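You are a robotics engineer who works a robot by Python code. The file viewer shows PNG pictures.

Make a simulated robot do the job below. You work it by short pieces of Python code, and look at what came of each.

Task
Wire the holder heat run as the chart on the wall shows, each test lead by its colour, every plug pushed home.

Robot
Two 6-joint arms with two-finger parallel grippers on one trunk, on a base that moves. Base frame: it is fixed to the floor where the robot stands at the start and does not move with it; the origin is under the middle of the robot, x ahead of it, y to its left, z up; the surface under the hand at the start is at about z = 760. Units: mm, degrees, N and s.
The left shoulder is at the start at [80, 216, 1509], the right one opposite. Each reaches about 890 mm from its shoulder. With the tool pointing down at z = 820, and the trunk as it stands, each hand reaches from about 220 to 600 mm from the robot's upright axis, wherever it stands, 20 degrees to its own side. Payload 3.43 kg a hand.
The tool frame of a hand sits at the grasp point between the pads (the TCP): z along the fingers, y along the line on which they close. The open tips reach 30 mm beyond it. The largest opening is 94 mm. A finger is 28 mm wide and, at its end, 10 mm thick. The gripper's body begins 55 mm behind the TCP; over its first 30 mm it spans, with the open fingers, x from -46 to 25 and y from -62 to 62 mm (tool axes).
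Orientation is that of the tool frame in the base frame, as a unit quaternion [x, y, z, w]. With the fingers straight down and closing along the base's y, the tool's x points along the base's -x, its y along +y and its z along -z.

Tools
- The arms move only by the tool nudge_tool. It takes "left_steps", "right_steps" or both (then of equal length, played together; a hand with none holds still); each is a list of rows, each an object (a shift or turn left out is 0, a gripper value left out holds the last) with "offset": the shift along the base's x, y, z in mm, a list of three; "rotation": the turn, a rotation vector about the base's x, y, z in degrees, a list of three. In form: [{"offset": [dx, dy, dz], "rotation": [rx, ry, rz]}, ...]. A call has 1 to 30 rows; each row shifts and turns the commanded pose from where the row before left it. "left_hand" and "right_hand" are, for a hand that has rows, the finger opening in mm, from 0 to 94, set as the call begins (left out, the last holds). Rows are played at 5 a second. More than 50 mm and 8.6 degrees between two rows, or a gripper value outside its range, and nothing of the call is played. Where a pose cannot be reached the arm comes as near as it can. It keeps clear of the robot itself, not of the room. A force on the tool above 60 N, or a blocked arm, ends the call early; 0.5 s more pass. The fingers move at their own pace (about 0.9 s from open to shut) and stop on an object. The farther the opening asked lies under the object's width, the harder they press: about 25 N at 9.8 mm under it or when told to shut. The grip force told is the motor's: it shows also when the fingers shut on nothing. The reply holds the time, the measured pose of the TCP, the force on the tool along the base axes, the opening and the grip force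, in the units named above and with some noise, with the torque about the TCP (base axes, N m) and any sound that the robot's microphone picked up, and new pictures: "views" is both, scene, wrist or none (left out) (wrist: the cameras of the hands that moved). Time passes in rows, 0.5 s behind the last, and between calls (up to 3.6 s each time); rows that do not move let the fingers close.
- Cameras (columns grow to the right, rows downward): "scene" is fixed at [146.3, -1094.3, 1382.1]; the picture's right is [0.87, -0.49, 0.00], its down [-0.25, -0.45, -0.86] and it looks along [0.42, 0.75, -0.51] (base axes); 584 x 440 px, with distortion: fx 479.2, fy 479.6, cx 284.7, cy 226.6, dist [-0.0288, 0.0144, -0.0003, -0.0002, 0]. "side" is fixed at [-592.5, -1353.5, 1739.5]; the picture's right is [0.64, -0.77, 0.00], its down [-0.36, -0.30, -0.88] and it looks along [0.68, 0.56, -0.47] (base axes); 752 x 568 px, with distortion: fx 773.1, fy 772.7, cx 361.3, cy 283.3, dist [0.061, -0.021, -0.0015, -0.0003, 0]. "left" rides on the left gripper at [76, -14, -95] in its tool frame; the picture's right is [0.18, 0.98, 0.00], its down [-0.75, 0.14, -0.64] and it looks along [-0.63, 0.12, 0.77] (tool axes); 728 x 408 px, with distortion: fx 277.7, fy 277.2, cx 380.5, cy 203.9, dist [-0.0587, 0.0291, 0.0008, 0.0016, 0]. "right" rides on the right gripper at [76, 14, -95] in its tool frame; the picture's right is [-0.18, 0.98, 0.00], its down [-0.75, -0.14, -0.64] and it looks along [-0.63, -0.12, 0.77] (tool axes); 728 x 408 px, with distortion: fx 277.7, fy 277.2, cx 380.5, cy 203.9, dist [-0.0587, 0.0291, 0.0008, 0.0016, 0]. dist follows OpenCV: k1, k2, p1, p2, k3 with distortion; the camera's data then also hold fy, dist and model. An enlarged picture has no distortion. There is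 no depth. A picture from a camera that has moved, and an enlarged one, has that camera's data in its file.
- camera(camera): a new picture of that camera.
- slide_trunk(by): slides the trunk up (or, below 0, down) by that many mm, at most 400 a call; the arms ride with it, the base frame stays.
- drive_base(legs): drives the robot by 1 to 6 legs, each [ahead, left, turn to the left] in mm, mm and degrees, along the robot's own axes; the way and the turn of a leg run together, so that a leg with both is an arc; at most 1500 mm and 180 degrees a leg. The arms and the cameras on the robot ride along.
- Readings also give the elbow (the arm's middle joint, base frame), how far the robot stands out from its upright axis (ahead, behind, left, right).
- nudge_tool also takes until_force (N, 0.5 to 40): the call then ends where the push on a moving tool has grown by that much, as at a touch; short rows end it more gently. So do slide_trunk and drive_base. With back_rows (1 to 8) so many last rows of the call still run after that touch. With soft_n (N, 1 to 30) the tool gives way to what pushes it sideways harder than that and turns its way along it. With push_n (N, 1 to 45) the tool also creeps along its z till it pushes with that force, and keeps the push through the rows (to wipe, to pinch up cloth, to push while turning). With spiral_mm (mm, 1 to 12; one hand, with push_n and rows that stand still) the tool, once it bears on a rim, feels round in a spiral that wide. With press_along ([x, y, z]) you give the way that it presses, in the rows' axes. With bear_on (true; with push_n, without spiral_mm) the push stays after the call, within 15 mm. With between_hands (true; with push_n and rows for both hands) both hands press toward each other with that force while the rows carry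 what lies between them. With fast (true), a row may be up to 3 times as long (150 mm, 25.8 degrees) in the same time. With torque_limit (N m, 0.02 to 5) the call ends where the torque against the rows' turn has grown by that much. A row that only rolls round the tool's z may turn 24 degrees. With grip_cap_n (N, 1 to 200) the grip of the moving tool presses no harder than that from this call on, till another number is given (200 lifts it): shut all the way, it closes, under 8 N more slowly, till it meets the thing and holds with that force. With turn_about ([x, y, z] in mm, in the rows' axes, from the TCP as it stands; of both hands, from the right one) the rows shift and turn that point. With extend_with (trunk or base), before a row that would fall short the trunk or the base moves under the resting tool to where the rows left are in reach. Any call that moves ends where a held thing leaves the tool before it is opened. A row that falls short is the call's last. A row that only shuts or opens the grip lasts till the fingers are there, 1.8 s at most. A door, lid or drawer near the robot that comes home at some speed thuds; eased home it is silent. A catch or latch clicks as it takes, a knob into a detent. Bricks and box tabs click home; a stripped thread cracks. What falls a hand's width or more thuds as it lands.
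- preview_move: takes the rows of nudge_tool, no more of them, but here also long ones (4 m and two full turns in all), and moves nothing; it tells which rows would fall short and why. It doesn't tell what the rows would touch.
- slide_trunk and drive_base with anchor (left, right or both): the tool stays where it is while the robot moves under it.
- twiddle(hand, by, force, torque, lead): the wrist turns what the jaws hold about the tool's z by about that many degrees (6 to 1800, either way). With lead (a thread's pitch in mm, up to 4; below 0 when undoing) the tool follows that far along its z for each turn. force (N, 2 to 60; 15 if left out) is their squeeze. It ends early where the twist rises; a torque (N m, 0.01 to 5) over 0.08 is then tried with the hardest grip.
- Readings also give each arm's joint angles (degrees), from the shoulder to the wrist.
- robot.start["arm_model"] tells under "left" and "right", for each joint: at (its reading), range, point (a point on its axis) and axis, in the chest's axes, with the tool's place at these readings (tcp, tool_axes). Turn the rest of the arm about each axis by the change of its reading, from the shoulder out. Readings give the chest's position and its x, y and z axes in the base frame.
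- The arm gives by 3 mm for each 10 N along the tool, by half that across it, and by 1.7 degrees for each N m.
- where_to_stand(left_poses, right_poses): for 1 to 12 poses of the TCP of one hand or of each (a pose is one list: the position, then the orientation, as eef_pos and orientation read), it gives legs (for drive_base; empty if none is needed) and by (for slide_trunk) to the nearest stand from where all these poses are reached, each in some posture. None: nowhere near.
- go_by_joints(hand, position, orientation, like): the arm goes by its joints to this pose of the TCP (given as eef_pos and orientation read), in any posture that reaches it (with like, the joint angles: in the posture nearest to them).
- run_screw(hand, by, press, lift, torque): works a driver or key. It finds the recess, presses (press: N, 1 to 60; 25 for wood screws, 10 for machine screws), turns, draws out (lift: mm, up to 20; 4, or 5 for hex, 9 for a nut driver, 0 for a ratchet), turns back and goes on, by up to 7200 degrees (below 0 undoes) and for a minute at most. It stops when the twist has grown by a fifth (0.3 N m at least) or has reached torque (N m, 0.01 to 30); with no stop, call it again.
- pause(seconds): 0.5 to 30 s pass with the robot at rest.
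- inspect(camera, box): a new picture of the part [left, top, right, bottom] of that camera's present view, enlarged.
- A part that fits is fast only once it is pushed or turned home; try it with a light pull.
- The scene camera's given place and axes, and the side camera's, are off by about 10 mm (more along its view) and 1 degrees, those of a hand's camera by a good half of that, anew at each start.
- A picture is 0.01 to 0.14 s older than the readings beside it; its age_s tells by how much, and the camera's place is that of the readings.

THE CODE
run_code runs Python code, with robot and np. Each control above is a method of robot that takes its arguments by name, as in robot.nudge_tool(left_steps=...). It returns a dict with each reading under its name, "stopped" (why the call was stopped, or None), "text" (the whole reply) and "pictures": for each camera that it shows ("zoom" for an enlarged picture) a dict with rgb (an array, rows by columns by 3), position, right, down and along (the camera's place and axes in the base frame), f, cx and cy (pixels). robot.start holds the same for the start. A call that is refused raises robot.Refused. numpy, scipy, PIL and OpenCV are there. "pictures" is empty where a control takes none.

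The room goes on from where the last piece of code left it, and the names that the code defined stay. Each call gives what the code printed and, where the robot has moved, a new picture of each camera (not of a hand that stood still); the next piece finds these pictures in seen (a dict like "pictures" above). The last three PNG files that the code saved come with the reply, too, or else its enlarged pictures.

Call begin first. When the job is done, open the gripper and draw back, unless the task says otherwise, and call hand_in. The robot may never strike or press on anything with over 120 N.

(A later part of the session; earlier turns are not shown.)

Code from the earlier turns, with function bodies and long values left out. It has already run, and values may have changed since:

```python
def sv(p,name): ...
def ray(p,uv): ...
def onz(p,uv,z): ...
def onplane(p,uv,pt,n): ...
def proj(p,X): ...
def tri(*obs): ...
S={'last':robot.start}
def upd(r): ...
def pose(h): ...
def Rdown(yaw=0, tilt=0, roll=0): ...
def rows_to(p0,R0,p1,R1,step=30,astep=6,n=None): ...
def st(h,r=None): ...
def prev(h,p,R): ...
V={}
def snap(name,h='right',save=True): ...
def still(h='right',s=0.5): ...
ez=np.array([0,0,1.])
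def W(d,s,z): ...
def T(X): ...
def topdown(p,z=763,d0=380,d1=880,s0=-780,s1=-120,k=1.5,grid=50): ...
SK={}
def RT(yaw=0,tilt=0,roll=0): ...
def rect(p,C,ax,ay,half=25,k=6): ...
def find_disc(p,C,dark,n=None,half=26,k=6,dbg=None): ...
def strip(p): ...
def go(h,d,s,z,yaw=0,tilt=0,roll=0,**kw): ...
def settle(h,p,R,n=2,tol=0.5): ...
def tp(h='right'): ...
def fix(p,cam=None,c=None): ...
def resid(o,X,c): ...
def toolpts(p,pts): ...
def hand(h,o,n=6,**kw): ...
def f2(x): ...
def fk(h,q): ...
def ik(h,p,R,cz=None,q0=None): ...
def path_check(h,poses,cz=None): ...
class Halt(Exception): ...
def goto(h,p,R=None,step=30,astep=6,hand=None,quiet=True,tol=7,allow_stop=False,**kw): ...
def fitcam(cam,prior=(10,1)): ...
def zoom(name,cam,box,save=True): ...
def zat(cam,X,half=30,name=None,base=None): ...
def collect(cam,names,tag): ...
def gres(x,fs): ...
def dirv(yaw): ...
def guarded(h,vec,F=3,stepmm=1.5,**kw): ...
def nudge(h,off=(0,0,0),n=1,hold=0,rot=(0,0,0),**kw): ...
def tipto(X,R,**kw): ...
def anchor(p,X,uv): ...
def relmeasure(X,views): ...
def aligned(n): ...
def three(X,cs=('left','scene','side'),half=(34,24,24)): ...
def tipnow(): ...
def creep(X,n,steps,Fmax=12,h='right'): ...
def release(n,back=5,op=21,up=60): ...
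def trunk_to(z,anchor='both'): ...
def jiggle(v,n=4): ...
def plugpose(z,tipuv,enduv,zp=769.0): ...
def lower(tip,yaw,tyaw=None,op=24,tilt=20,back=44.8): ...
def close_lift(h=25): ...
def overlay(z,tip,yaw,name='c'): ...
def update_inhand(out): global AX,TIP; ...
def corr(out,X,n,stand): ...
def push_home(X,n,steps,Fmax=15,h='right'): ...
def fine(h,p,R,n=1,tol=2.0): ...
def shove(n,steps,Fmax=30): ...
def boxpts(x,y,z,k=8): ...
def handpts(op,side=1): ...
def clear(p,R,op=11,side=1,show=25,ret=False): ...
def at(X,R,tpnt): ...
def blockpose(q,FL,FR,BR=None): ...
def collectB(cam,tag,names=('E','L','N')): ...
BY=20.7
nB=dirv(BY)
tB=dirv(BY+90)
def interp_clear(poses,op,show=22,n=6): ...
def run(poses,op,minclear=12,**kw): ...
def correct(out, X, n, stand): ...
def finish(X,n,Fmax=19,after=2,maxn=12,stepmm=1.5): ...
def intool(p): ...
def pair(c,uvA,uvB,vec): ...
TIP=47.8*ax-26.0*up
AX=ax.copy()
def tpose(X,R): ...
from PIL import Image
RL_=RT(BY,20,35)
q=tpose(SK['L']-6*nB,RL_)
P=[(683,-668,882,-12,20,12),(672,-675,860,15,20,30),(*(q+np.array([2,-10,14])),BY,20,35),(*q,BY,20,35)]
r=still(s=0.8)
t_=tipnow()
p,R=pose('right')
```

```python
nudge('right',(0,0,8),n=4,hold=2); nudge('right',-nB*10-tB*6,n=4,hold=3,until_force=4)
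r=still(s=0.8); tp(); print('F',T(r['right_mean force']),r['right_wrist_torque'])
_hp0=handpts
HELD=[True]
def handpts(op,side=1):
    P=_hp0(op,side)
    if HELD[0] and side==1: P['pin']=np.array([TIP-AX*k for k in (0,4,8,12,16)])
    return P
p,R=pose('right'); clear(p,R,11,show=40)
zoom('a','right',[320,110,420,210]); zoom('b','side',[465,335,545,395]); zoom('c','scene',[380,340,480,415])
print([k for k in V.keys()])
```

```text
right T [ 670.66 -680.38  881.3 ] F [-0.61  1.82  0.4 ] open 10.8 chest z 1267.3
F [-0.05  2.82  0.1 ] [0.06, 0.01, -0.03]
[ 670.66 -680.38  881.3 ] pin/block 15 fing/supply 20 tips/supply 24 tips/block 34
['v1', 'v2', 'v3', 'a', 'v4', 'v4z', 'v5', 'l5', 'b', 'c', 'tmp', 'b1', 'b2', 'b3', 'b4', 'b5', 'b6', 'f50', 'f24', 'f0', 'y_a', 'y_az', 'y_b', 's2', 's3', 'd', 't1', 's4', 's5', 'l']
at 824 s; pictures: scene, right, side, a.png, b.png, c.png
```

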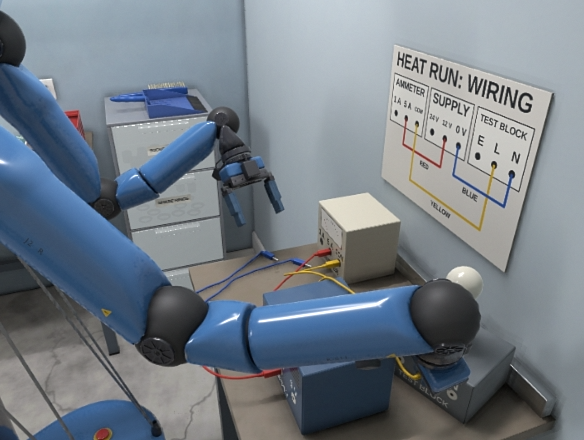

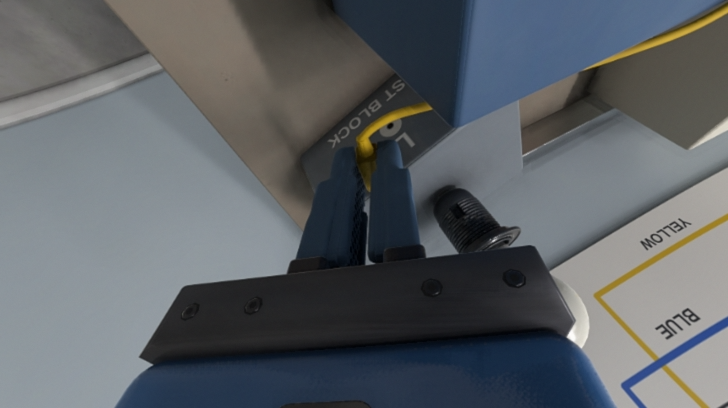

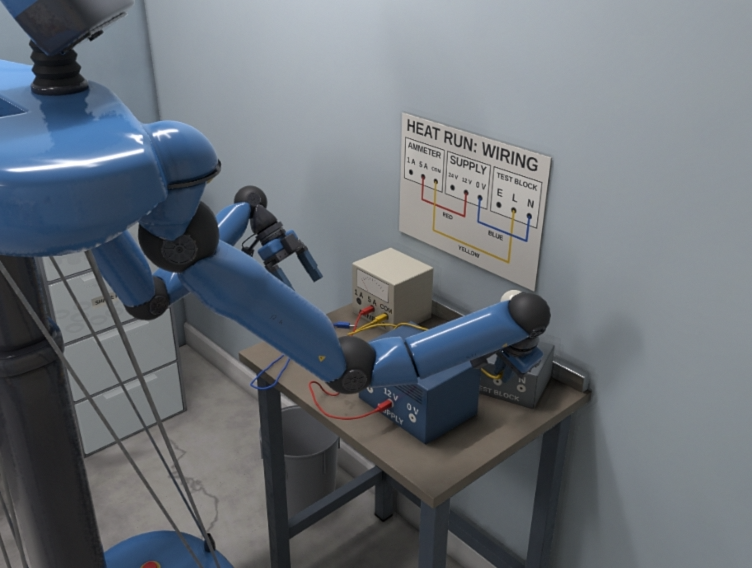

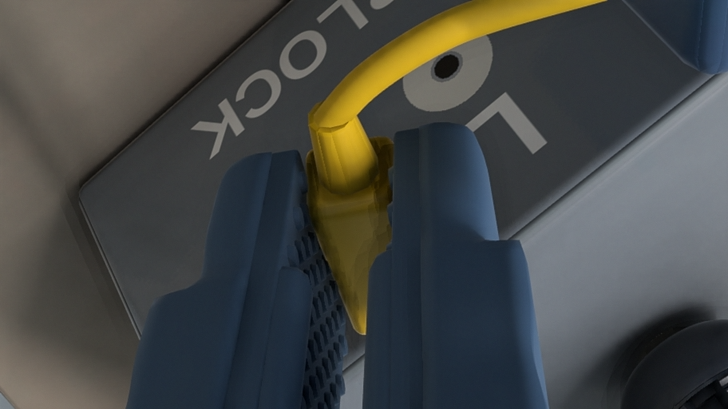

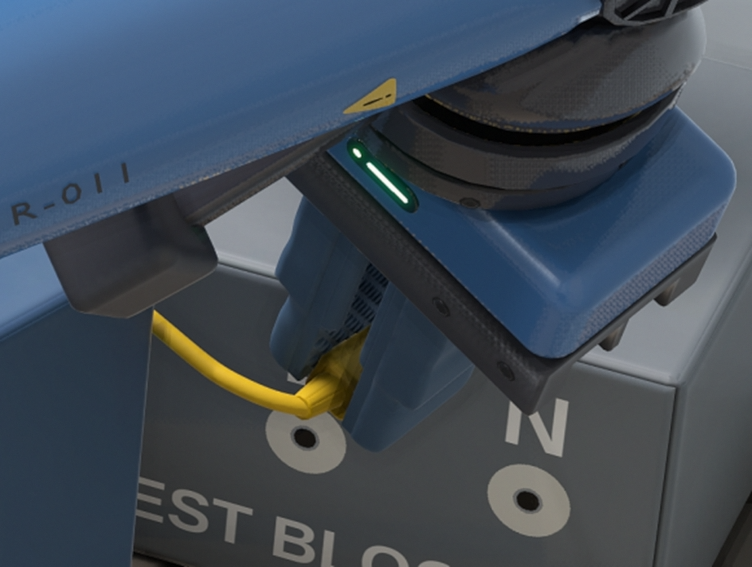

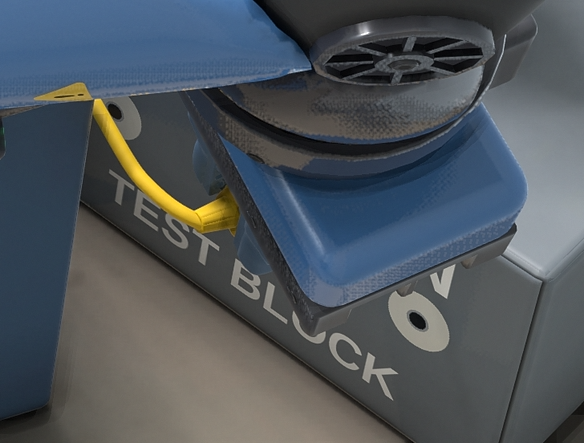

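```python
import cv2
axv=np.array([-np.cos(np.radians(20)),0,np.sin(np.radians(20))]); upv=np.array([-np.sin(np.radians(20)),0,-np.cos(np.radians(20))]); yv=np.array([0,1.,0])
def overlay_plug(pic,name,p=None,R=None,tip=None,ax=None):
    q=fix(pic); 
    if p is None: p,R=pic['tcp']
    tip=TIP if tip is None else tip; ax=AX if ax is None else ax
    u_=np.cross(ax,yv); u_=u_*np.sign(u_@upv)
    im=np.ascontiguousarray(q['rgb'].copy())
    def P(a,y,u): return tuple(np.round(proj(q,p+R.apply(tip-ax*a+yv*y+u_*u))[0]).astype(int))
    for a in (18,48):
        c=[P(a,y,u) for y,u in[(-5.5,-5.5),(5.5,-5.5),(5.5,5.5),(-5.5,5.5)]]
        for i in range(4): cv2.line(im,c[i],c[(i+1)%4],(255,0,0),1)
    for y,u in[(-5.5,-5.5),(5.5,-5.5),(5.5,5.5),(-5.5,5.5)]: cv2.line(im,P(18,y,u),P(48,y,u),(255,0,0),1)
    cv2.line(im,P(0,0,0),P(58,0,0),(0,255,0),1); cv2.circle(im,P(58,0,0),3,(0,255,0)); cv2.circle(im,P(0,0,0),3,(0,255,255))
    for k in 'LN': cv2.circle(im,tuple(np.round(proj(q,SK[k])[0]).astype(int)),4,(255,0,255))
    Image.fromarray(im).save(name+'.png')
p,R=pose('right')
overlay_plug(V['a'],'oa',p,R); overlay_plug(V['b'],'ob',p,R); overlay_plug(V['c'],'oc',p,R)
```

```text
at 824 s; pictures: oa.png, ob.png, oc.png
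```

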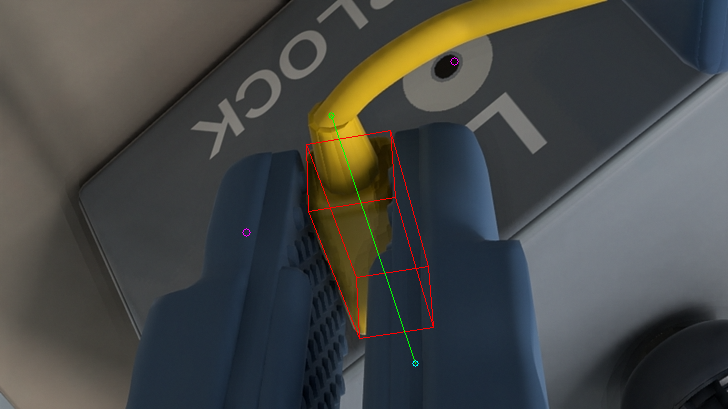

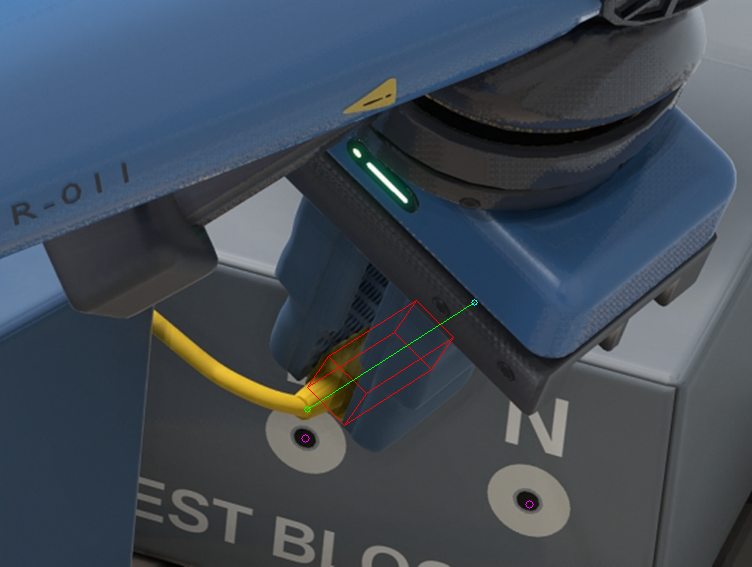

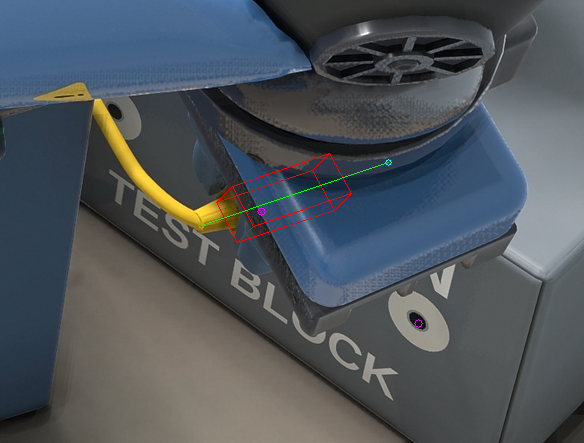

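```python
RL_=RT(BY,20,40)
def tq(al,lat,z,R_=None): return tpose(SK['L']+al*nB+lat*tB+np.array([0,0,z]),R_ or RL_)
for a in [(-8,-25,45),(-8,-18,30),(-7,-10,15),(-6,-4,6),(-5,0,0)]:
    q=tq(*a); print(a,end=' '); clear(W(*q),RL_,11,show=30)
P=[(*tq(-8,-22,45),BY,20,40),(*tq(-7,-12,20),BY,20,40),(*tq(-5,0,0),BY,20,40)]
P=[tuple(float(round(x,1)) for x in a) for a in P]
interp_clear(P,11); path_check('right',P,1267)
```

```text
(-8, -25, 45) [ 672.62 -691.87  870.79] pin/block 12 tips/supply 24
(-8, -18, 30) [ 670.14 -685.32  855.79] pin/block 10 tips/supply 18 fing/supply 23
(-7, -10, 15) [ 668.25 -677.48  840.79] pin/block 9 tips/supply 11 fing/supply 15
(-6, -4, 6) [ 667.07 -671.52  831.79] pin/block 8 tips/supply 8 fing/supply 9
(-5, 0, 0) [ 666.59 -667.42  825.79] fing/supply 6 pin/block 7 tips/supply 7 rail/supply 27
(671.6, -689.1, 870.8, 20.7, 20.0, 40.0) min clear 12 pin/block
(669.0, -679.4, 845.8, 20.7, 20.0, 40.0) min clear 9 pin/block
(666.6, -667.4, 825.8, 20.7, 20.0, 40.0) min clear 6 fing/supply
(671.6, -689.1, 870.8, 20.7, 20.0, 40.0) [ 33  59   0  21  40 -99 -47] err 0.0 margin 16 elbow [ 392. -665. 1111.] wrist [ 650. -830. 1018.]
(669.0, -679.4, 845.8, 20.7, 20.0, 40.0) [ 32  61   0  12  40 -93 -50] err 0.5 margin 10 elbow [ 398. -664. 1122.] wrist [ 647. -820.  994.]
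(666.6, -667.4, 825.8, 20.7, 20.0, 40.0) [ 31  59   0  12  40 -91 -51] err 1.0 margin 10 elbow [ 397. -658. 1111.] wrist [ 644. -807.  974.]
at 824 s; pictures: none, as the robot has not moved
```

```python
for cz in (1240,1225,1210):
    print(cz); path_check('right',[(670.7,-680.4,881,2,20,22)]+P,cz); path_check('left',[(571,-148,899,-72,38,0),(590,-130,870,-60,45,0)],cz)
```

```text
1240
(670.7, -680.4, 881, 2, 20, 22) [  29   37    0   75   29 -103  -18] err 0.0 margin 12 elbow [ 333. -607.  974.] wrist [ 603. -755. 1060.]
(671.6, -689.1, 870.8, 20.7, 20.0, 40.0) [  33   55    0   33   41 -105  -41] err 0.0 margin 10 elbow [ 383. -659. 1063.] wrist [ 650. -830. 1018.]
(669.0, -679.4, 845.8, 20.7, 20.0, 40.0) [  32   54    0   32   41 -102  -42] err 0.0 margin 13 elbow [ 381. -654. 1056.] wrist [ 647. -820.  993.]
(666.6, -667.4, 825.8, 20.7, 20.0, 40.0) [  31   52    0   32   41 -101  -43] err 0.0 margin 14 elbow [ 378. -647. 1045.] wrist [ 645. -808.  973.]
(571, -148, 899, -72, 38, 0) [   4   17    0  109   39 -110  -57] err 0.0 margin 5 elbow [254. -47. 904.] wrist [ 532.  -28. 1061.]
(590, -130, 870, -60, 45, 0) [  7  12   0 107  41 -96 -54] err 0.0 margin 19 elbow [224. -42. 893.] wrist [ 518.   -4. 1015.]
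1225
(670.7, -680.4, 881, 2, 20, 22) [  29   38    0   76   30 -105  -17] err 0.0 margin 10 elbow [ 336. -608.  962.] wrist [ 603. -755. 1060.]
(671.6, -689.1, 870.8, 20.7, 20.0, 40.0) [  33   54    0   37   42 -108  -38] err 0.0 margin 7 elbow [ 382. -658. 1045.] wrist [ 650. -830. 1018.]
(669.0, -679.4, 845.8, 20.7, 20.0, 40.0) [  32   53    0   37   41 -105  -40] err 0.0 margin 10 elbow [ 379. -652. 1035.] wrist [ 647. -820.  993.]
(666.6, -667.4, 825.8, 20.7, 20.0, 40.0) [  31   51    0   37   41 -103  -40] err 0.0 margin 12 elbow [ 375. -644. 1024.] wrist [ 645. -808.  973.]
(571, -148, 899, -72, 38, 0) [   4   18    0  111   40 -112  -55] err 0.0 margin 3 elbow [261. -46. 892.] wrist [ 532.  -28. 1061.]
(590, -130, 870, -60, 45, 0) [  7  13   0 109  41 -98 -52] err 0.0 margin 17 elbow [230. -41. 880.] wrist [ 518.   -4. 1015.]
1210
(670.7, -680.4, 881, 2, 20, 22) [  29   39    0   78   30 -107  -16] err 0.0 margin 8 elbow [ 340. -610.  951.] wrist [ 603. -755. 1060.]
(671.6, -689.1, 870.8, 20.7, 20.0, 40.0) [  33   54    0   41   43 -110  -36] err 0.0 margin 5 elbow [ 381. -657. 1028.] wrist [ 650. -830. 1018.]
(669.0, -679.4, 845.8, 20.7, 20.0, 40.0) [  32   52    0   40   42 -108  -38] err 0.0 margin 7 elbow [ 377. -651. 1017.] wrist [ 647. -820.  993.]
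(666.6, -667.4, 825.8, 20.7, 20.0, 40.0) [  31   50    0   41   42 -106  -38] err 0.0 margin 9 elbow [ 373. -643. 1005.] wrist [ 645. -808.  973.]
(571, -148, 899, -72, 38, 0) [   4   19    0  112   41 -114  -53] err 0.0 margin 1 elbow [269. -46. 880.] wrist [ 532.  -28. 1061.]
(590, -130, 870, -60, 45, 0) [   7   14    0  110   41 -100  -51] err 0.0 margin 15 elbow [236. -40. 867.] wrist [ 518.   -4. 1015.]
at 824 s; pictures: none, as the robot has not moved
```

```python
go('left',575,-135,885,-64,44,0)
trunk_to(1235)
run([(671,-687,868,BY,20,40)],11,minclear=8,step=6,astep=3,until_force=4); r=still(s=0.8); tp(); print(T(r['right_mean force']))
run([(669,-679.4,845.8,BY,20,40)],11,minclear=7,step=4,astep=3,until_force=4); r=still(s=0.8); tp(); print(T(r['right_mean force']))
def shots():
    global pR
    p,R=pose('right')
    zoom('a','right',[300,90,440,230]); overlay_plug(V['a'],'oa',p,R)
    zoom('b','side',[465,345,545,405]); overlay_plug(V['b'],'ob',p,R)
    snap('l','left')
shots()
```

```text
chest 1236.0
right T [ 670.56 -680.4   881.4 ] F [-1.4  2.3  1.2] open 10.8 chest z 1236.0
left T [ 575.21 -134.66  885.4 ] F [0.16 0.23 0.4 ] open 94.0 chest z 1236.0
(671, -687, 868, 20.7, 20, 40) min clear 10 pin/block
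right T [ 670.68 -687.68  866.6 ] F [-0.73  2.51  0.7 ] open 10.8 chest z 1236.0
[0.22 2.79 0.42]
(669, -679.4, 845.8, 20.7, 20, 40) min clear 9 pin/block
right T [ 671.26 -678.56  845.9 ] F [0.36 1.48 1.4 ] open 10.8 chest z 1236.0
[0.34 1.95 0.8 ]
at 832 s; pictures: scene, right, left, side, b.png, ob.png, l.png
```

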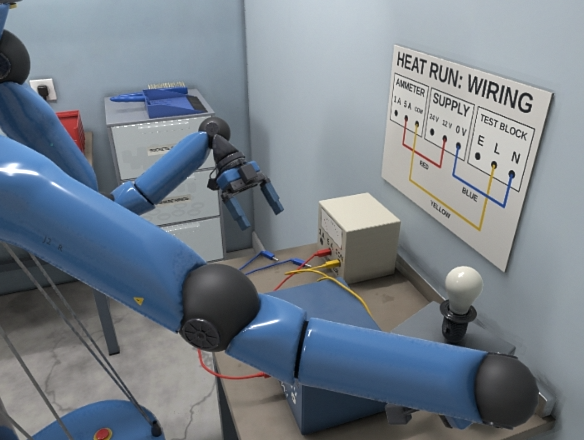

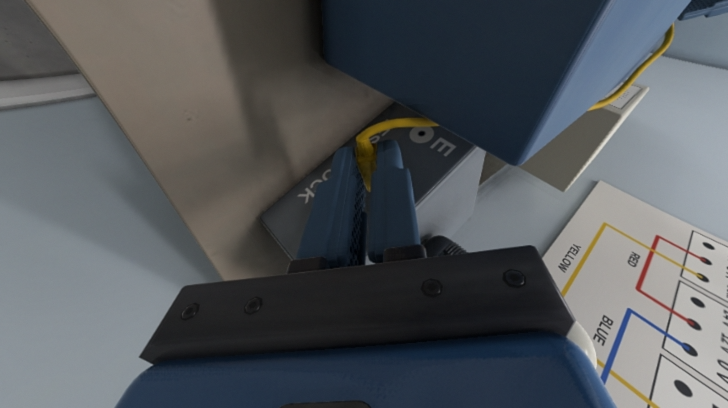

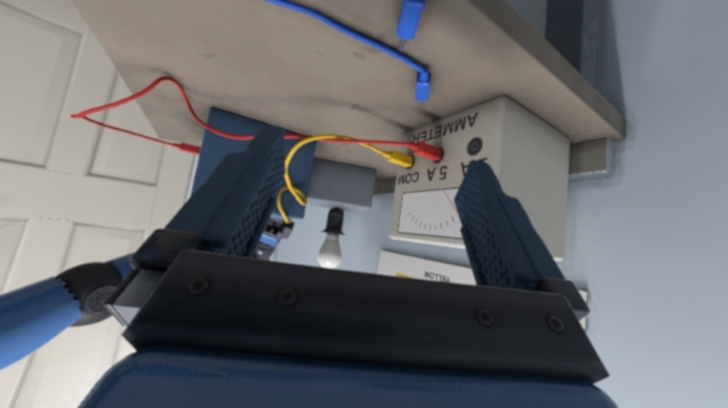

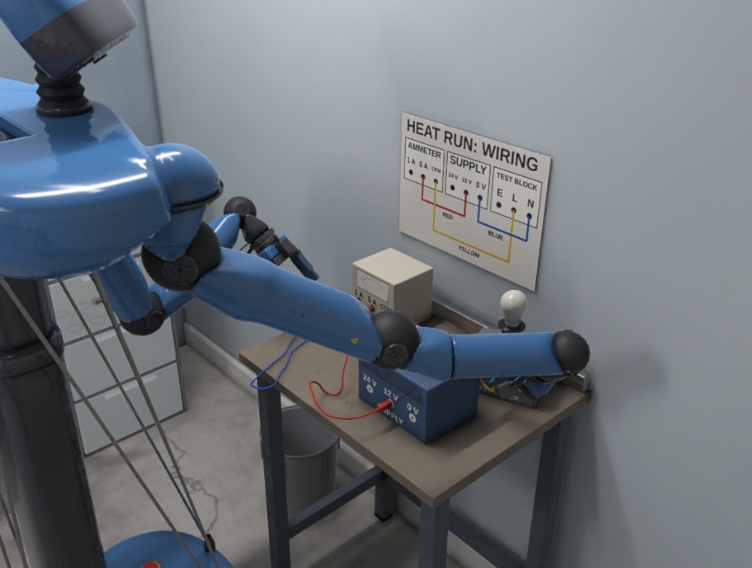

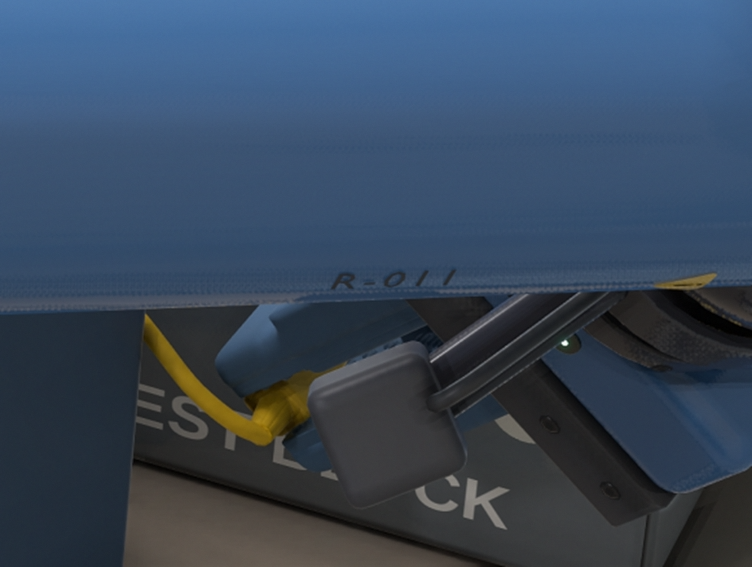

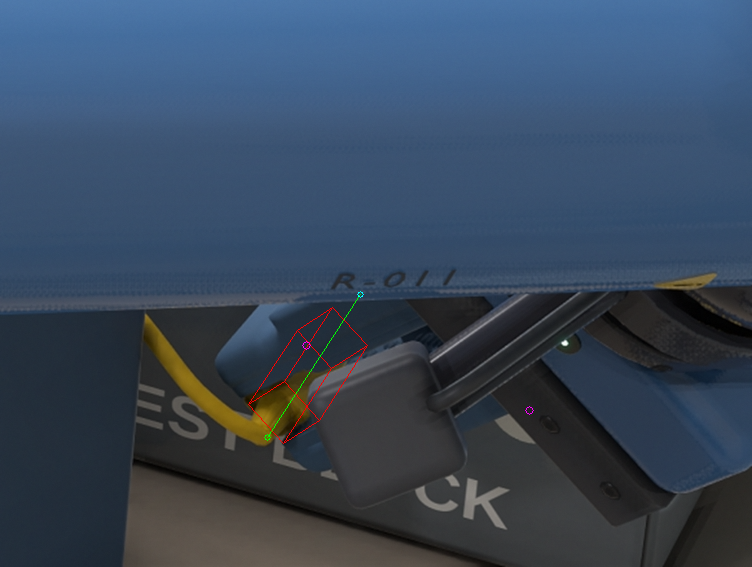

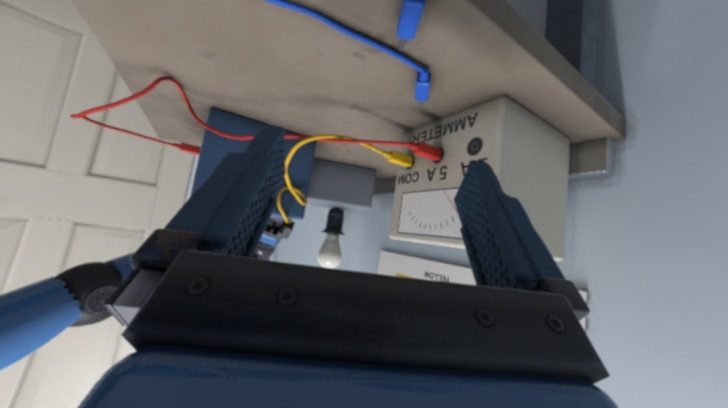

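```python
p_=SK['L']-6*nB-RL_.apply(TIP)
goto('right',p_,RL_,step=2.5,until_force=4); r=still(s=1); tp(); print(T(r['right_mean force']))
def rel(X,n=nB,t=tB,k=4):
    v=[]
    for i in range(k):
        still(s=0.5); v.append(tipnow()-X)
    v=np.mean(v,0); print('tip rel: along %.1f lat %.1f z %.1f'%(v@n,v@t,v[2])); return v
rel(SK['L'])
p,R=pose('right')
zoom('a','right',[280,100,470,260]); overlay_plug(V['a'],'oa',p,R)
```

```text
right T [ 664.86 -667.06  827.8 ] F [1.33 1.14 2.4 ] open 10.8 chest z 1236.0
[0.71 1.19 2.88]
tip rel: along -6.6 lat 0.9 z 1.7
at 837 s; pictures: scene, right, side, a.png, oa.png
```

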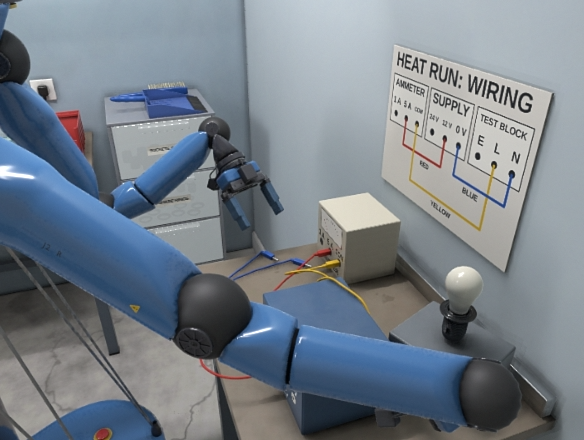

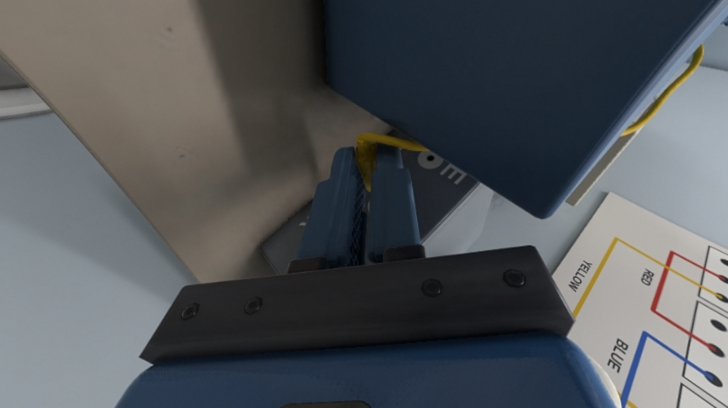

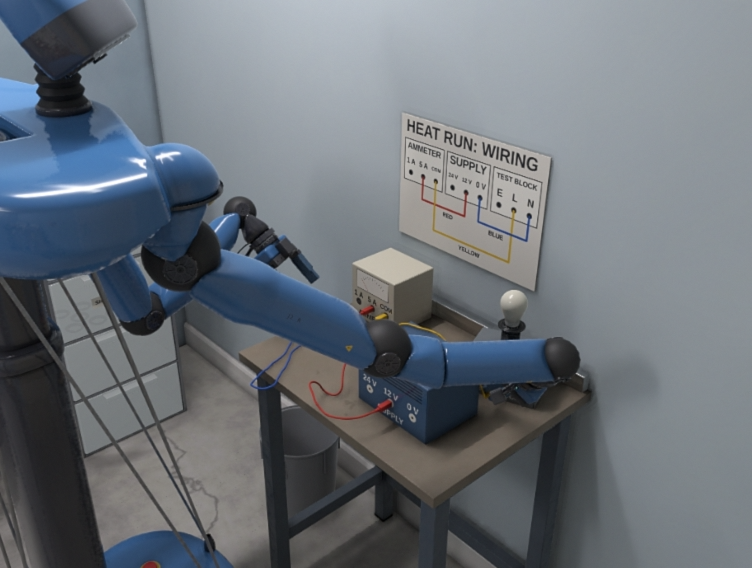

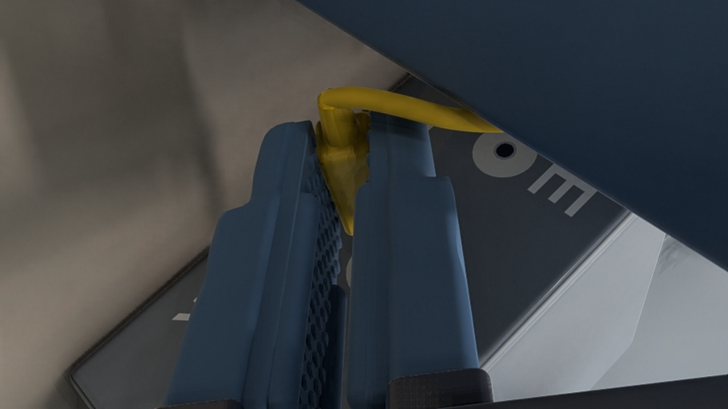

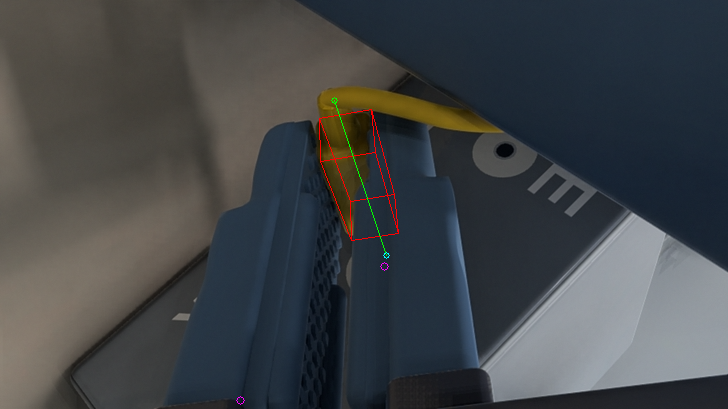

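```python
def onplane(q,uv,X0,n):
    o,r=ray(q,uv); return o+r*((np.array(X0)-o)@n)/(r@n)
print(V['a'].keys())
def darkcenter(pic,uv,rad=14,thr=None):
    im=pic['rgb'].astype(float).mean(2); yy,xx=np.mgrid[:im.shape[0],:im.shape[1]]
    m=(xx-uv[0])**2+(yy-uv[1])**2<rad**2
    lo,hi=im[m].min(),np.percentile(im[m],90); t=thr or lo+0.25*(hi-lo)
    k=m&(im<t); return np.array([xx[k].mean(),yy[k].mean()]),k.sum()
res=[]
for i in range(3):
    zoom('tmp','right',[380,130,460,190],save=(i==0)); q=fix(V['tmp'])
    uv0=proj(q,onplane(fix(V['a']),(505,150),SK['L'],nB))[0]
    uv,n_=darkcenter(q,uv0,rad=34)
    E_=onplane(q,uv,SK['L'],nB); p,R=q['tcp'] if 'tcp' in q else pose('right')
    tip=p+R.apply(TIP); d_=(E_-50.5*tB)-tip
    print(uv,n_,'L - tip: along %.1f lat %.1f z %.1f'%(d_@nB,d_@tB,d_[2]), 'E-L model',(E_-SK['L'])@tB,(E_-SK['L'])[2])
zoom('b','right',[340,170,400,230]); overlay_plug(V['b'],'ob',*pose('right'))
```

```text
dict_keys(['position', 'right', 'down', 'along', 'f', 'cx', 'cy', 'age_s', 'rgb', 'tcp', 'hand', 'cam'])
[433.97 192.25] 1314 L - tip: along 6.6 lat -2.2 z -2.5 E-L model 49.16157859746628 -0.823560729747328
[433.94 192.28] 1317 L - tip: along 6.6 lat -2.2 z -2.5 E-L model 49.15715055260027 -0.8235601994871331
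[433.95 192.25] 1315 L - tip: along 6.6 lat -2.2 z -2.5 E-L model 49.160191219105265 -0.824877489810774
at 837 s; pictures: tmp.png, b.png, ob.png
```

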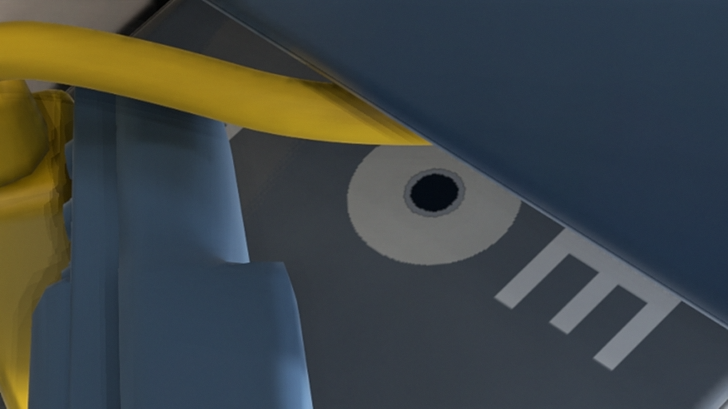

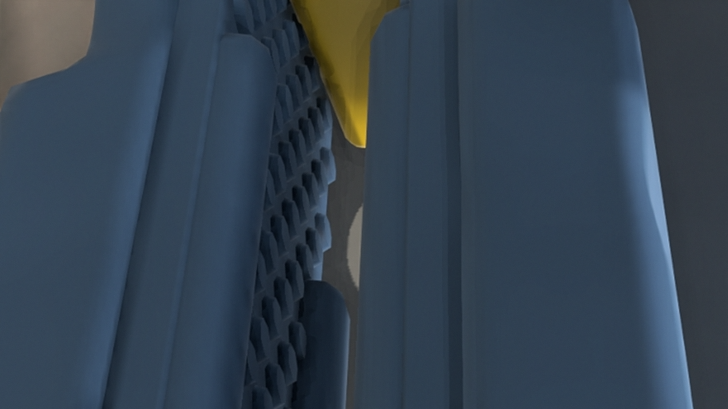

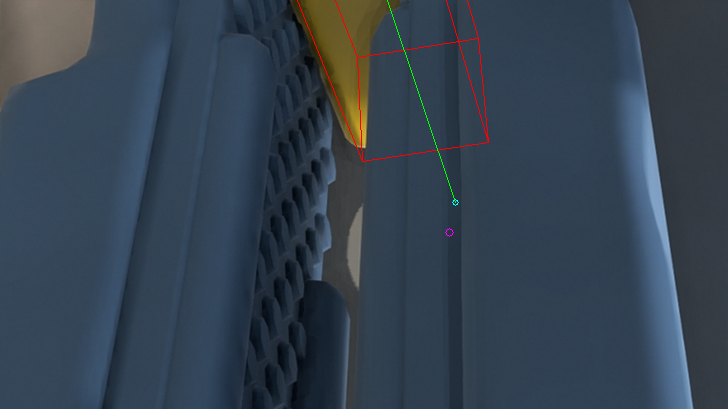

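```python
nudge('right',-2.5*tB-2.0*ez+2*nB,n=3,hold=3); rel(SK['L'],k=2); print(T(S['last']['right_mean force']))
def push2(X,n,t,steps,Fmax=8):
    for s_ in steps:
        k=max(1,int(np.ceil(abs(s_)/0.7)))
        r=upd(robot.nudge_tool(right_steps=[{'offset':(n*s_/k).tolist()}]*k+[{}]*3,until_force=Fmax))
        hd=[l for l in r['text'].split('\n') if 'heard' in l]; stp=r['stopped']
        if stp: r=still(s=0.6)
        F=np.array(r.get('right_mean force',r['right_force'])); v=tipnow()-X
        print('tip %.1f %.1f %.1f'%(v@n,v@t,v[2]),'F %.1f %.1f %.1f'%(F@n,F@t,F[2]),hd,stp or '')
        if -F@n>Fmax or stp or hd: return bool(hd)
push2(SK['L'],nB,tB,[2,1.5,1.5,1.5,1.5,1.5],Fmax=6)
```

```text
tip rel: along -4.7 lat -1.3 z -1.6
[0.57 2.25 2.42]
tip -2.0 -3.0 -1.6 F 0.9 1.8 2.4 [] 
tip -1.8 -2.5 -2.6 F 0.9 2.4 1.7 [] 
tip -0.0 -1.4 -2.4 F 0.9 1.4 0.8 [] 
tip 0.4 -2.9 -2.0 F -2.5 2.0 0.8 [] 
tip 0.6 -2.9 -1.7 F -4.8 2.5 1.6 [] 
tip 3.3 -1.1 -0.1 F -1.9 2.9 4.2 []
at 848 s; pictures: scene, right, side
```

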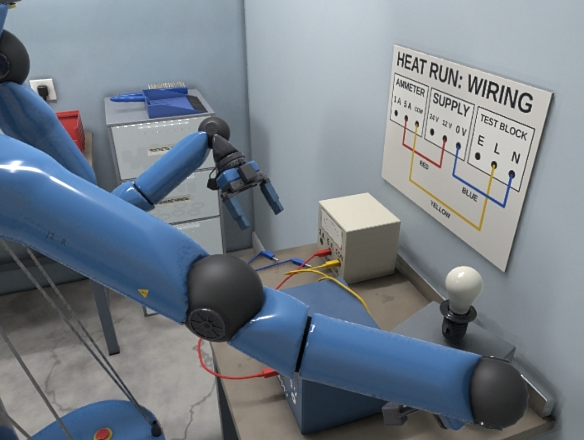

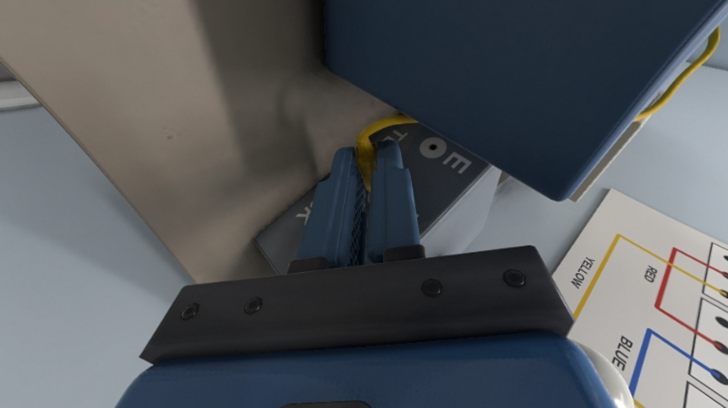

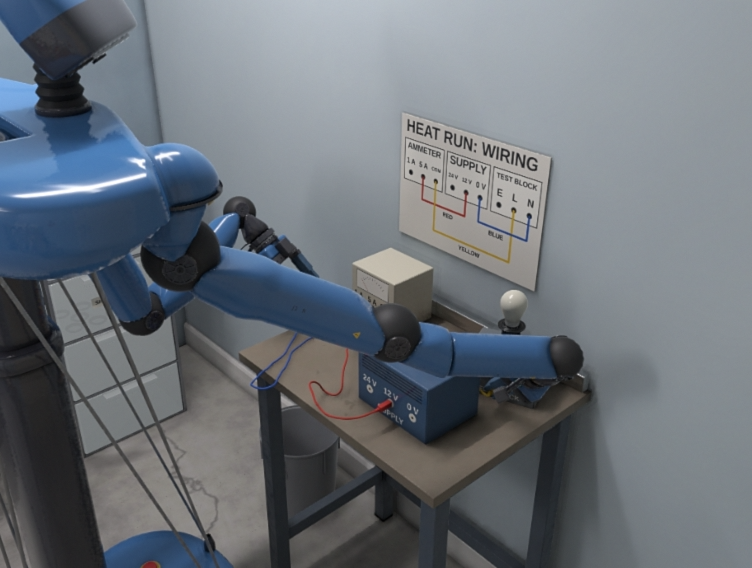

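```python
nudge('right',0.6*tB+1.2*ez,n=2,hold=3); print(T(S['last']['right_mean force']))
push2(SK['L'],nB,tB,[1.5,1.5,2,2,2],Fmax=9)
zoom('a','right',[280,100,470,260]); overlay_plug(V['a'],'oa',*pose('right'))
```

```text
[-1.37  1.25  3.42]
tip 5.2 -1.5 0.4 F -1.5 2.6 3.1 [] 
tip 4.6 -2.0 0.0 F -3.2 1.3 2.9 [] 
tip 8.4 -1.8 -0.1 F -3.1 1.7 2.8 [] 
tip 10.7 -1.8 0.1 F -2.8 -0.1 2.5 [] 
tip 11.5 -1.6 0.5 F -5.1 0.5 3.1 []
at 856 s; pictures: scene, right, side, a.png, oa.png
```

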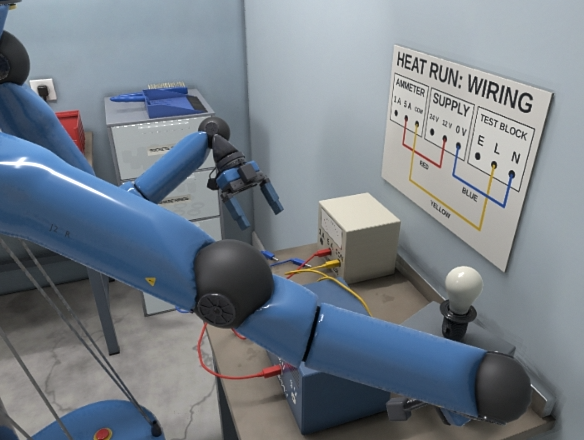

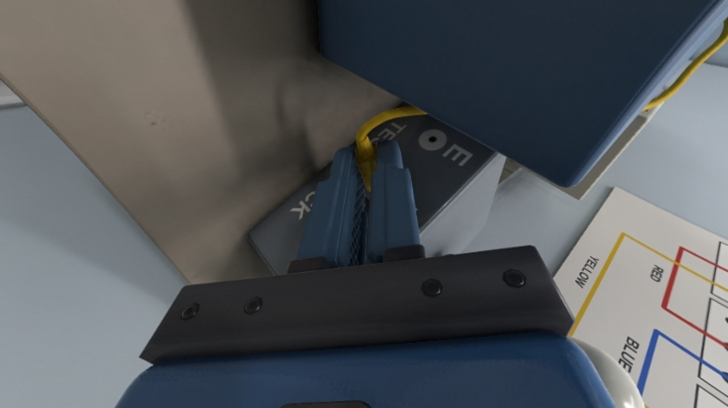

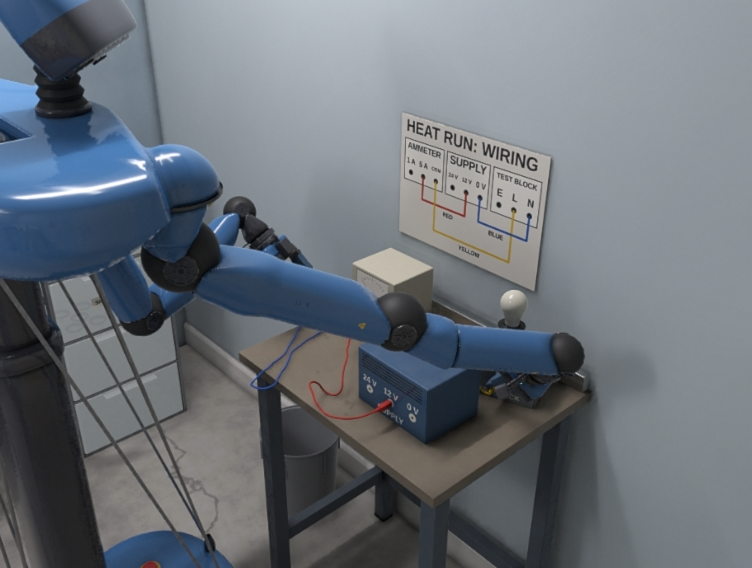

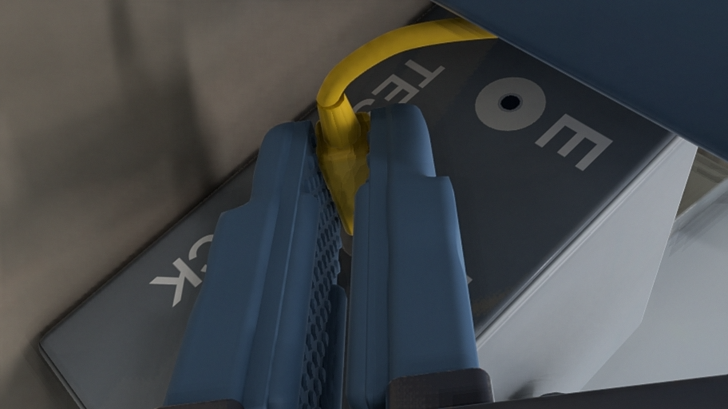

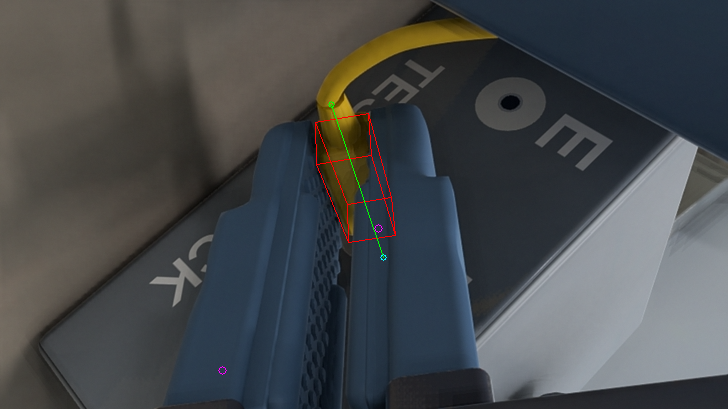

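```python
def bulbuv(cam='scene'):
    box=[430,255,500,308] if cam=='scene' else [480,280,550,333]
    zoom('tmp',cam,box,save=False); im=V['tmp']['rgb'].astype(float)
    k=(im[...,0]>im[...,2]+4)&(im.mean(2)>150); k=cv2.morphologyEx(k.astype(np.uint8),cv2.MORPH_OPEN,np.ones((5,5)))>0
    yy,xx=np.nonzero(k); return np.round([xx.mean(),yy.mean(),len(xx)],1)
b0=bulbuv(); print(b0)
nudge('right',0.7*ez,n=1,hold=2)
for i in range(9):
    sn=push2(SK['L'],nB,tB,[1.5],Fmax=19); F=np.array(S['last'].get('right_mean force',S['last']['right_force']))
    print('   bulb',bulbuv()-b0)
    if sn or -F@nB>17: break
```

```text
[  317.8   163.9 49180. ]
tip 11.6 -1.7 0.5 F -4.9 1.5 1.6 [] 
   bulb [  0.6  -0.7 218. ]
tip 12.1 -1.8 0.6 F -7.6 1.3 1.1 [] 
   bulb [  0.8  -0.9 117. ]
tip 12.6 -2.4 0.4 F -9.7 -0.8 1.2 [] 
   bulb [  0.9  -0.9 187. ]
tip 12.9 -2.4 0.4 F -10.4 -0.6 1.7 [] 
   bulb [  1.4  -1.5 184. ]
tip 13.1 -2.3 0.5 F -12.6 -1.6 2.1 [] 
   bulb [  1.1  -1.2 111. ]
tip 15.6 -1.5 0.7 F -8.6 -2.6 1.5 [] 
   bulb [  1.   -1.2 243. ]
tip 15.8 -1.5 0.7 F -8.2 -2.5 1.2 [] 
   bulb [   0.7   -1.  -140. ]
tip 16.5 -2.3 1.5 F -8.5 -4.1 1.9 ['heard: snap'] 
   bulb [  1.3  -1.4 133. ]
at 868 s; pictures: scene, right, side, 1328_zoom.png, 1330_zoom.png, 1332_zoom.png
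```

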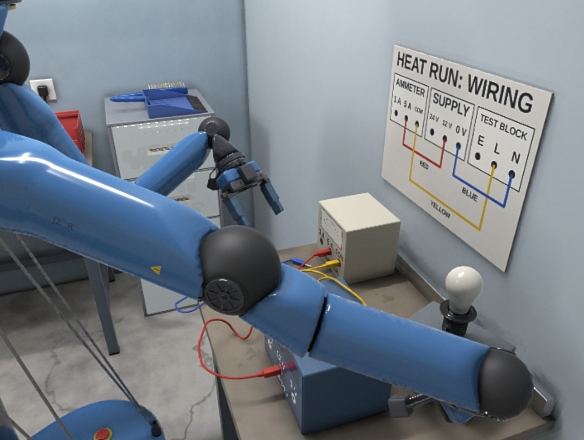

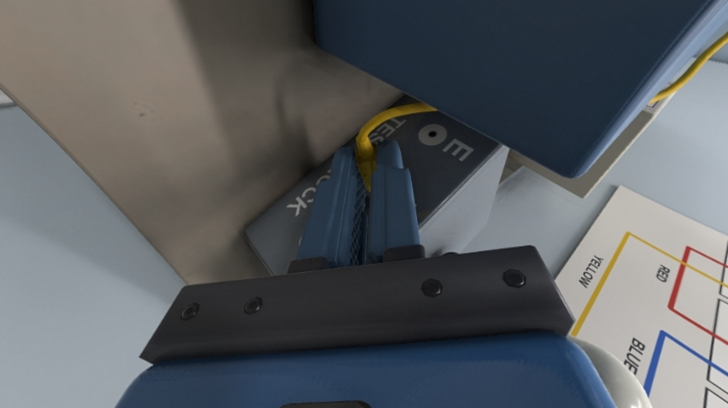

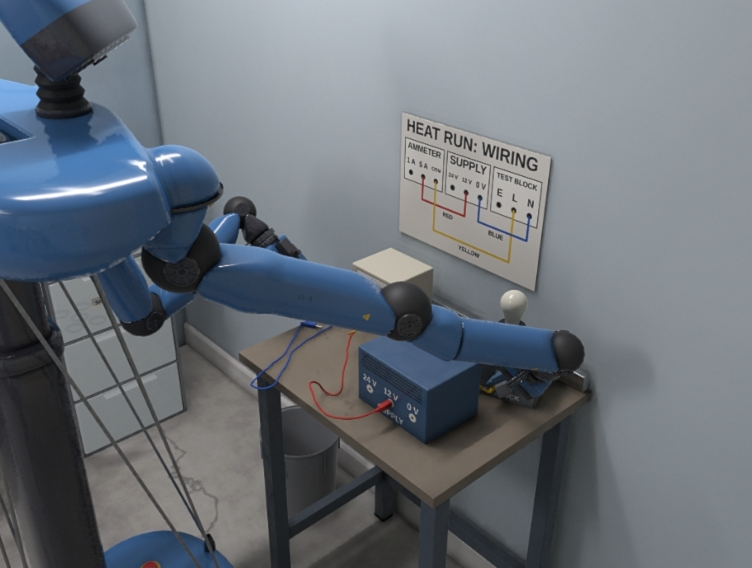

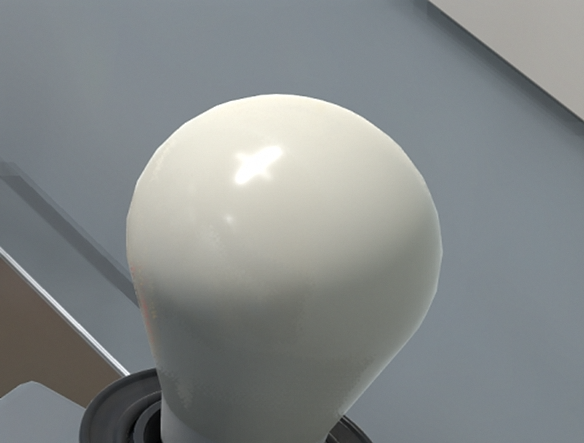

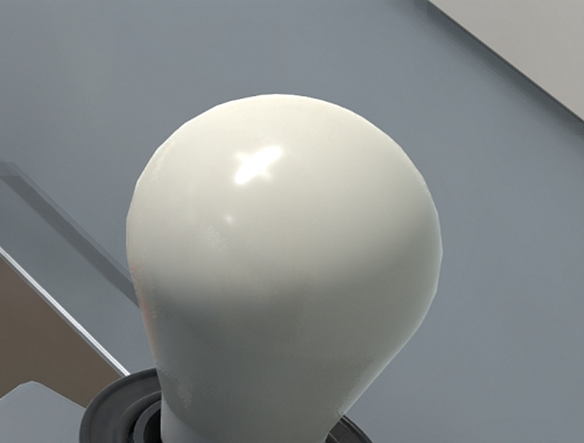

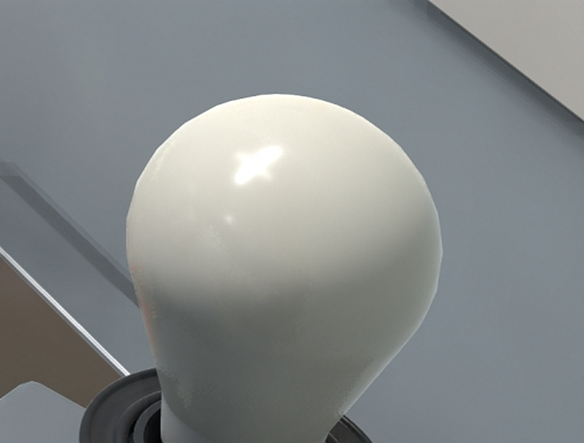

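```python
nudge('right',-1.5*tB,n=2,hold=2)
for i in range(5):
    sn=push2(SK['L'],nB,tB,[1.5],Fmax=17); F=np.array(S['last'].get('right_mean force',S['last']['right_force']))
    db=bulbuv()-b0; print('   bulb',db)
    if -F@nB>13.5 or np.hypot(db[0],db[1])>5: break
zoom('a','right',[280,100,470,260])
```

```text
tip 16.8 -2.3 1.5 F -9.2 -3.9 -2.3 [] 
   bulb [  1.2  -1.5 -35. ]
tip 17.8 -0.5 0.2 F -10.1 -4.5 -1.6 [] 
   bulb [  1.2  -1.5 -63. ]
tip 18.1 -0.5 0.0 F -10.8 -6.2 -0.3 [] 
   bulb [ 1.2 -1.5  2. ]
tip 18.4 0.5 0.2 F -10.6 -4.6 -1.1 [] 
   bulb [  -0.6   -6.  -282. ]
at 874 s; pictures: scene, side, a.png
```

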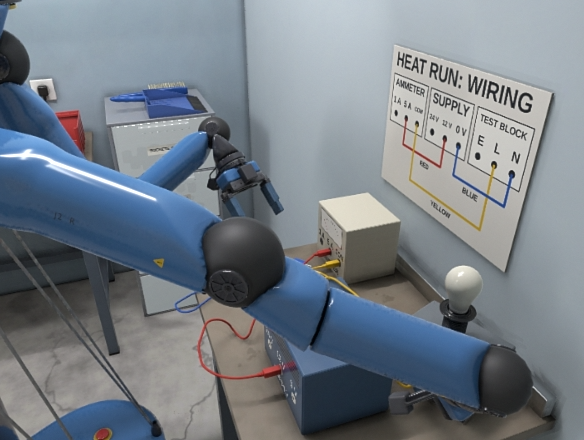

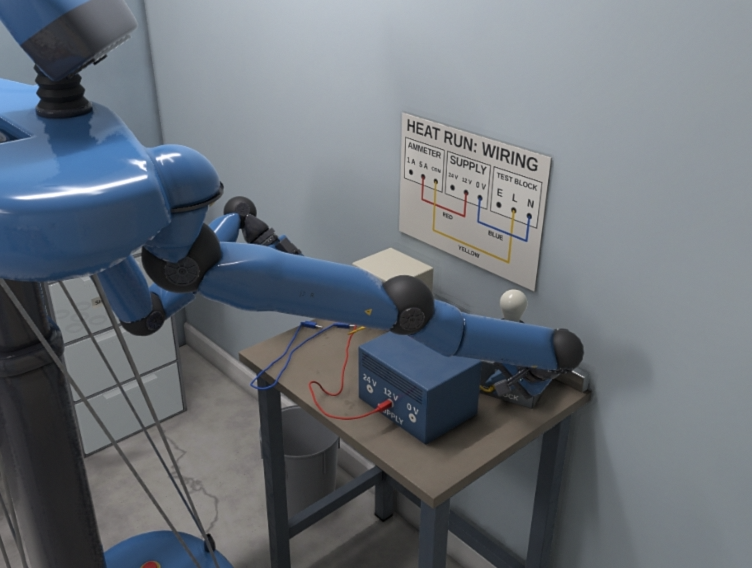

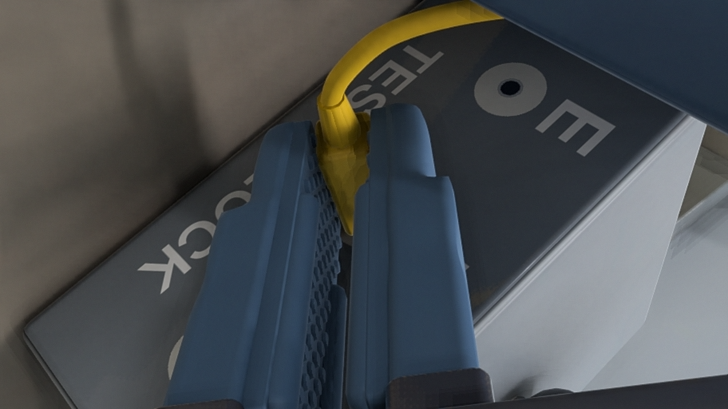

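```python
def unload(X,n,t,maxit=10,tol=1.6):
    for i in range(maxit):
        r=still(s=0.6); F=np.array(r['right_mean force']); v=tipnow()-X
        print('tip %.1f %.1f %.1f'%(v@n,v@t,v[2]),'F %.1f %.1f %.1f'%(F@n,F@t,F[2]))
        if F@n>-tol and abs(F@t)<3 and abs(F[2])<3: break
        d=n*np.clip(0.35*(F@n),-2,0)+t*np.clip(0.12*(F@t),-0.8,0.8)+ez*np.clip(0.12*F[2],-0.8,0.8)
        nudge('right',d,n=2,hold=1)
unload(SK['L'],nB,tB)
p,R=pose('right'); clear(p,R,21,show=30)
```

```text
tip 18.4 0.5 0.2 F -9.8 -4.5 -1.4
tip 18.5 0.6 0.3 F -7.7 -2.9 -0.4
tip 18.5 0.6 0.2 F -4.3 -0.8 -1.8
tip 18.5 0.5 0.2 F -3.2 0.7 -0.8
tip 18.4 0.6 0.1 F -2.3 -1.1 -3.5
tip 18.5 0.4 0.4 F 0.4 -1.3 -1.7
[ 688.44 -658.41  826.6 ] pin/block -17 tips/block 7 fing/block 14 rail/supply 19 fing/supply 23 rail/block 26 tips/supply 26 block/block 27 tips/table 28
at 881 s; pictures: scene, side
```

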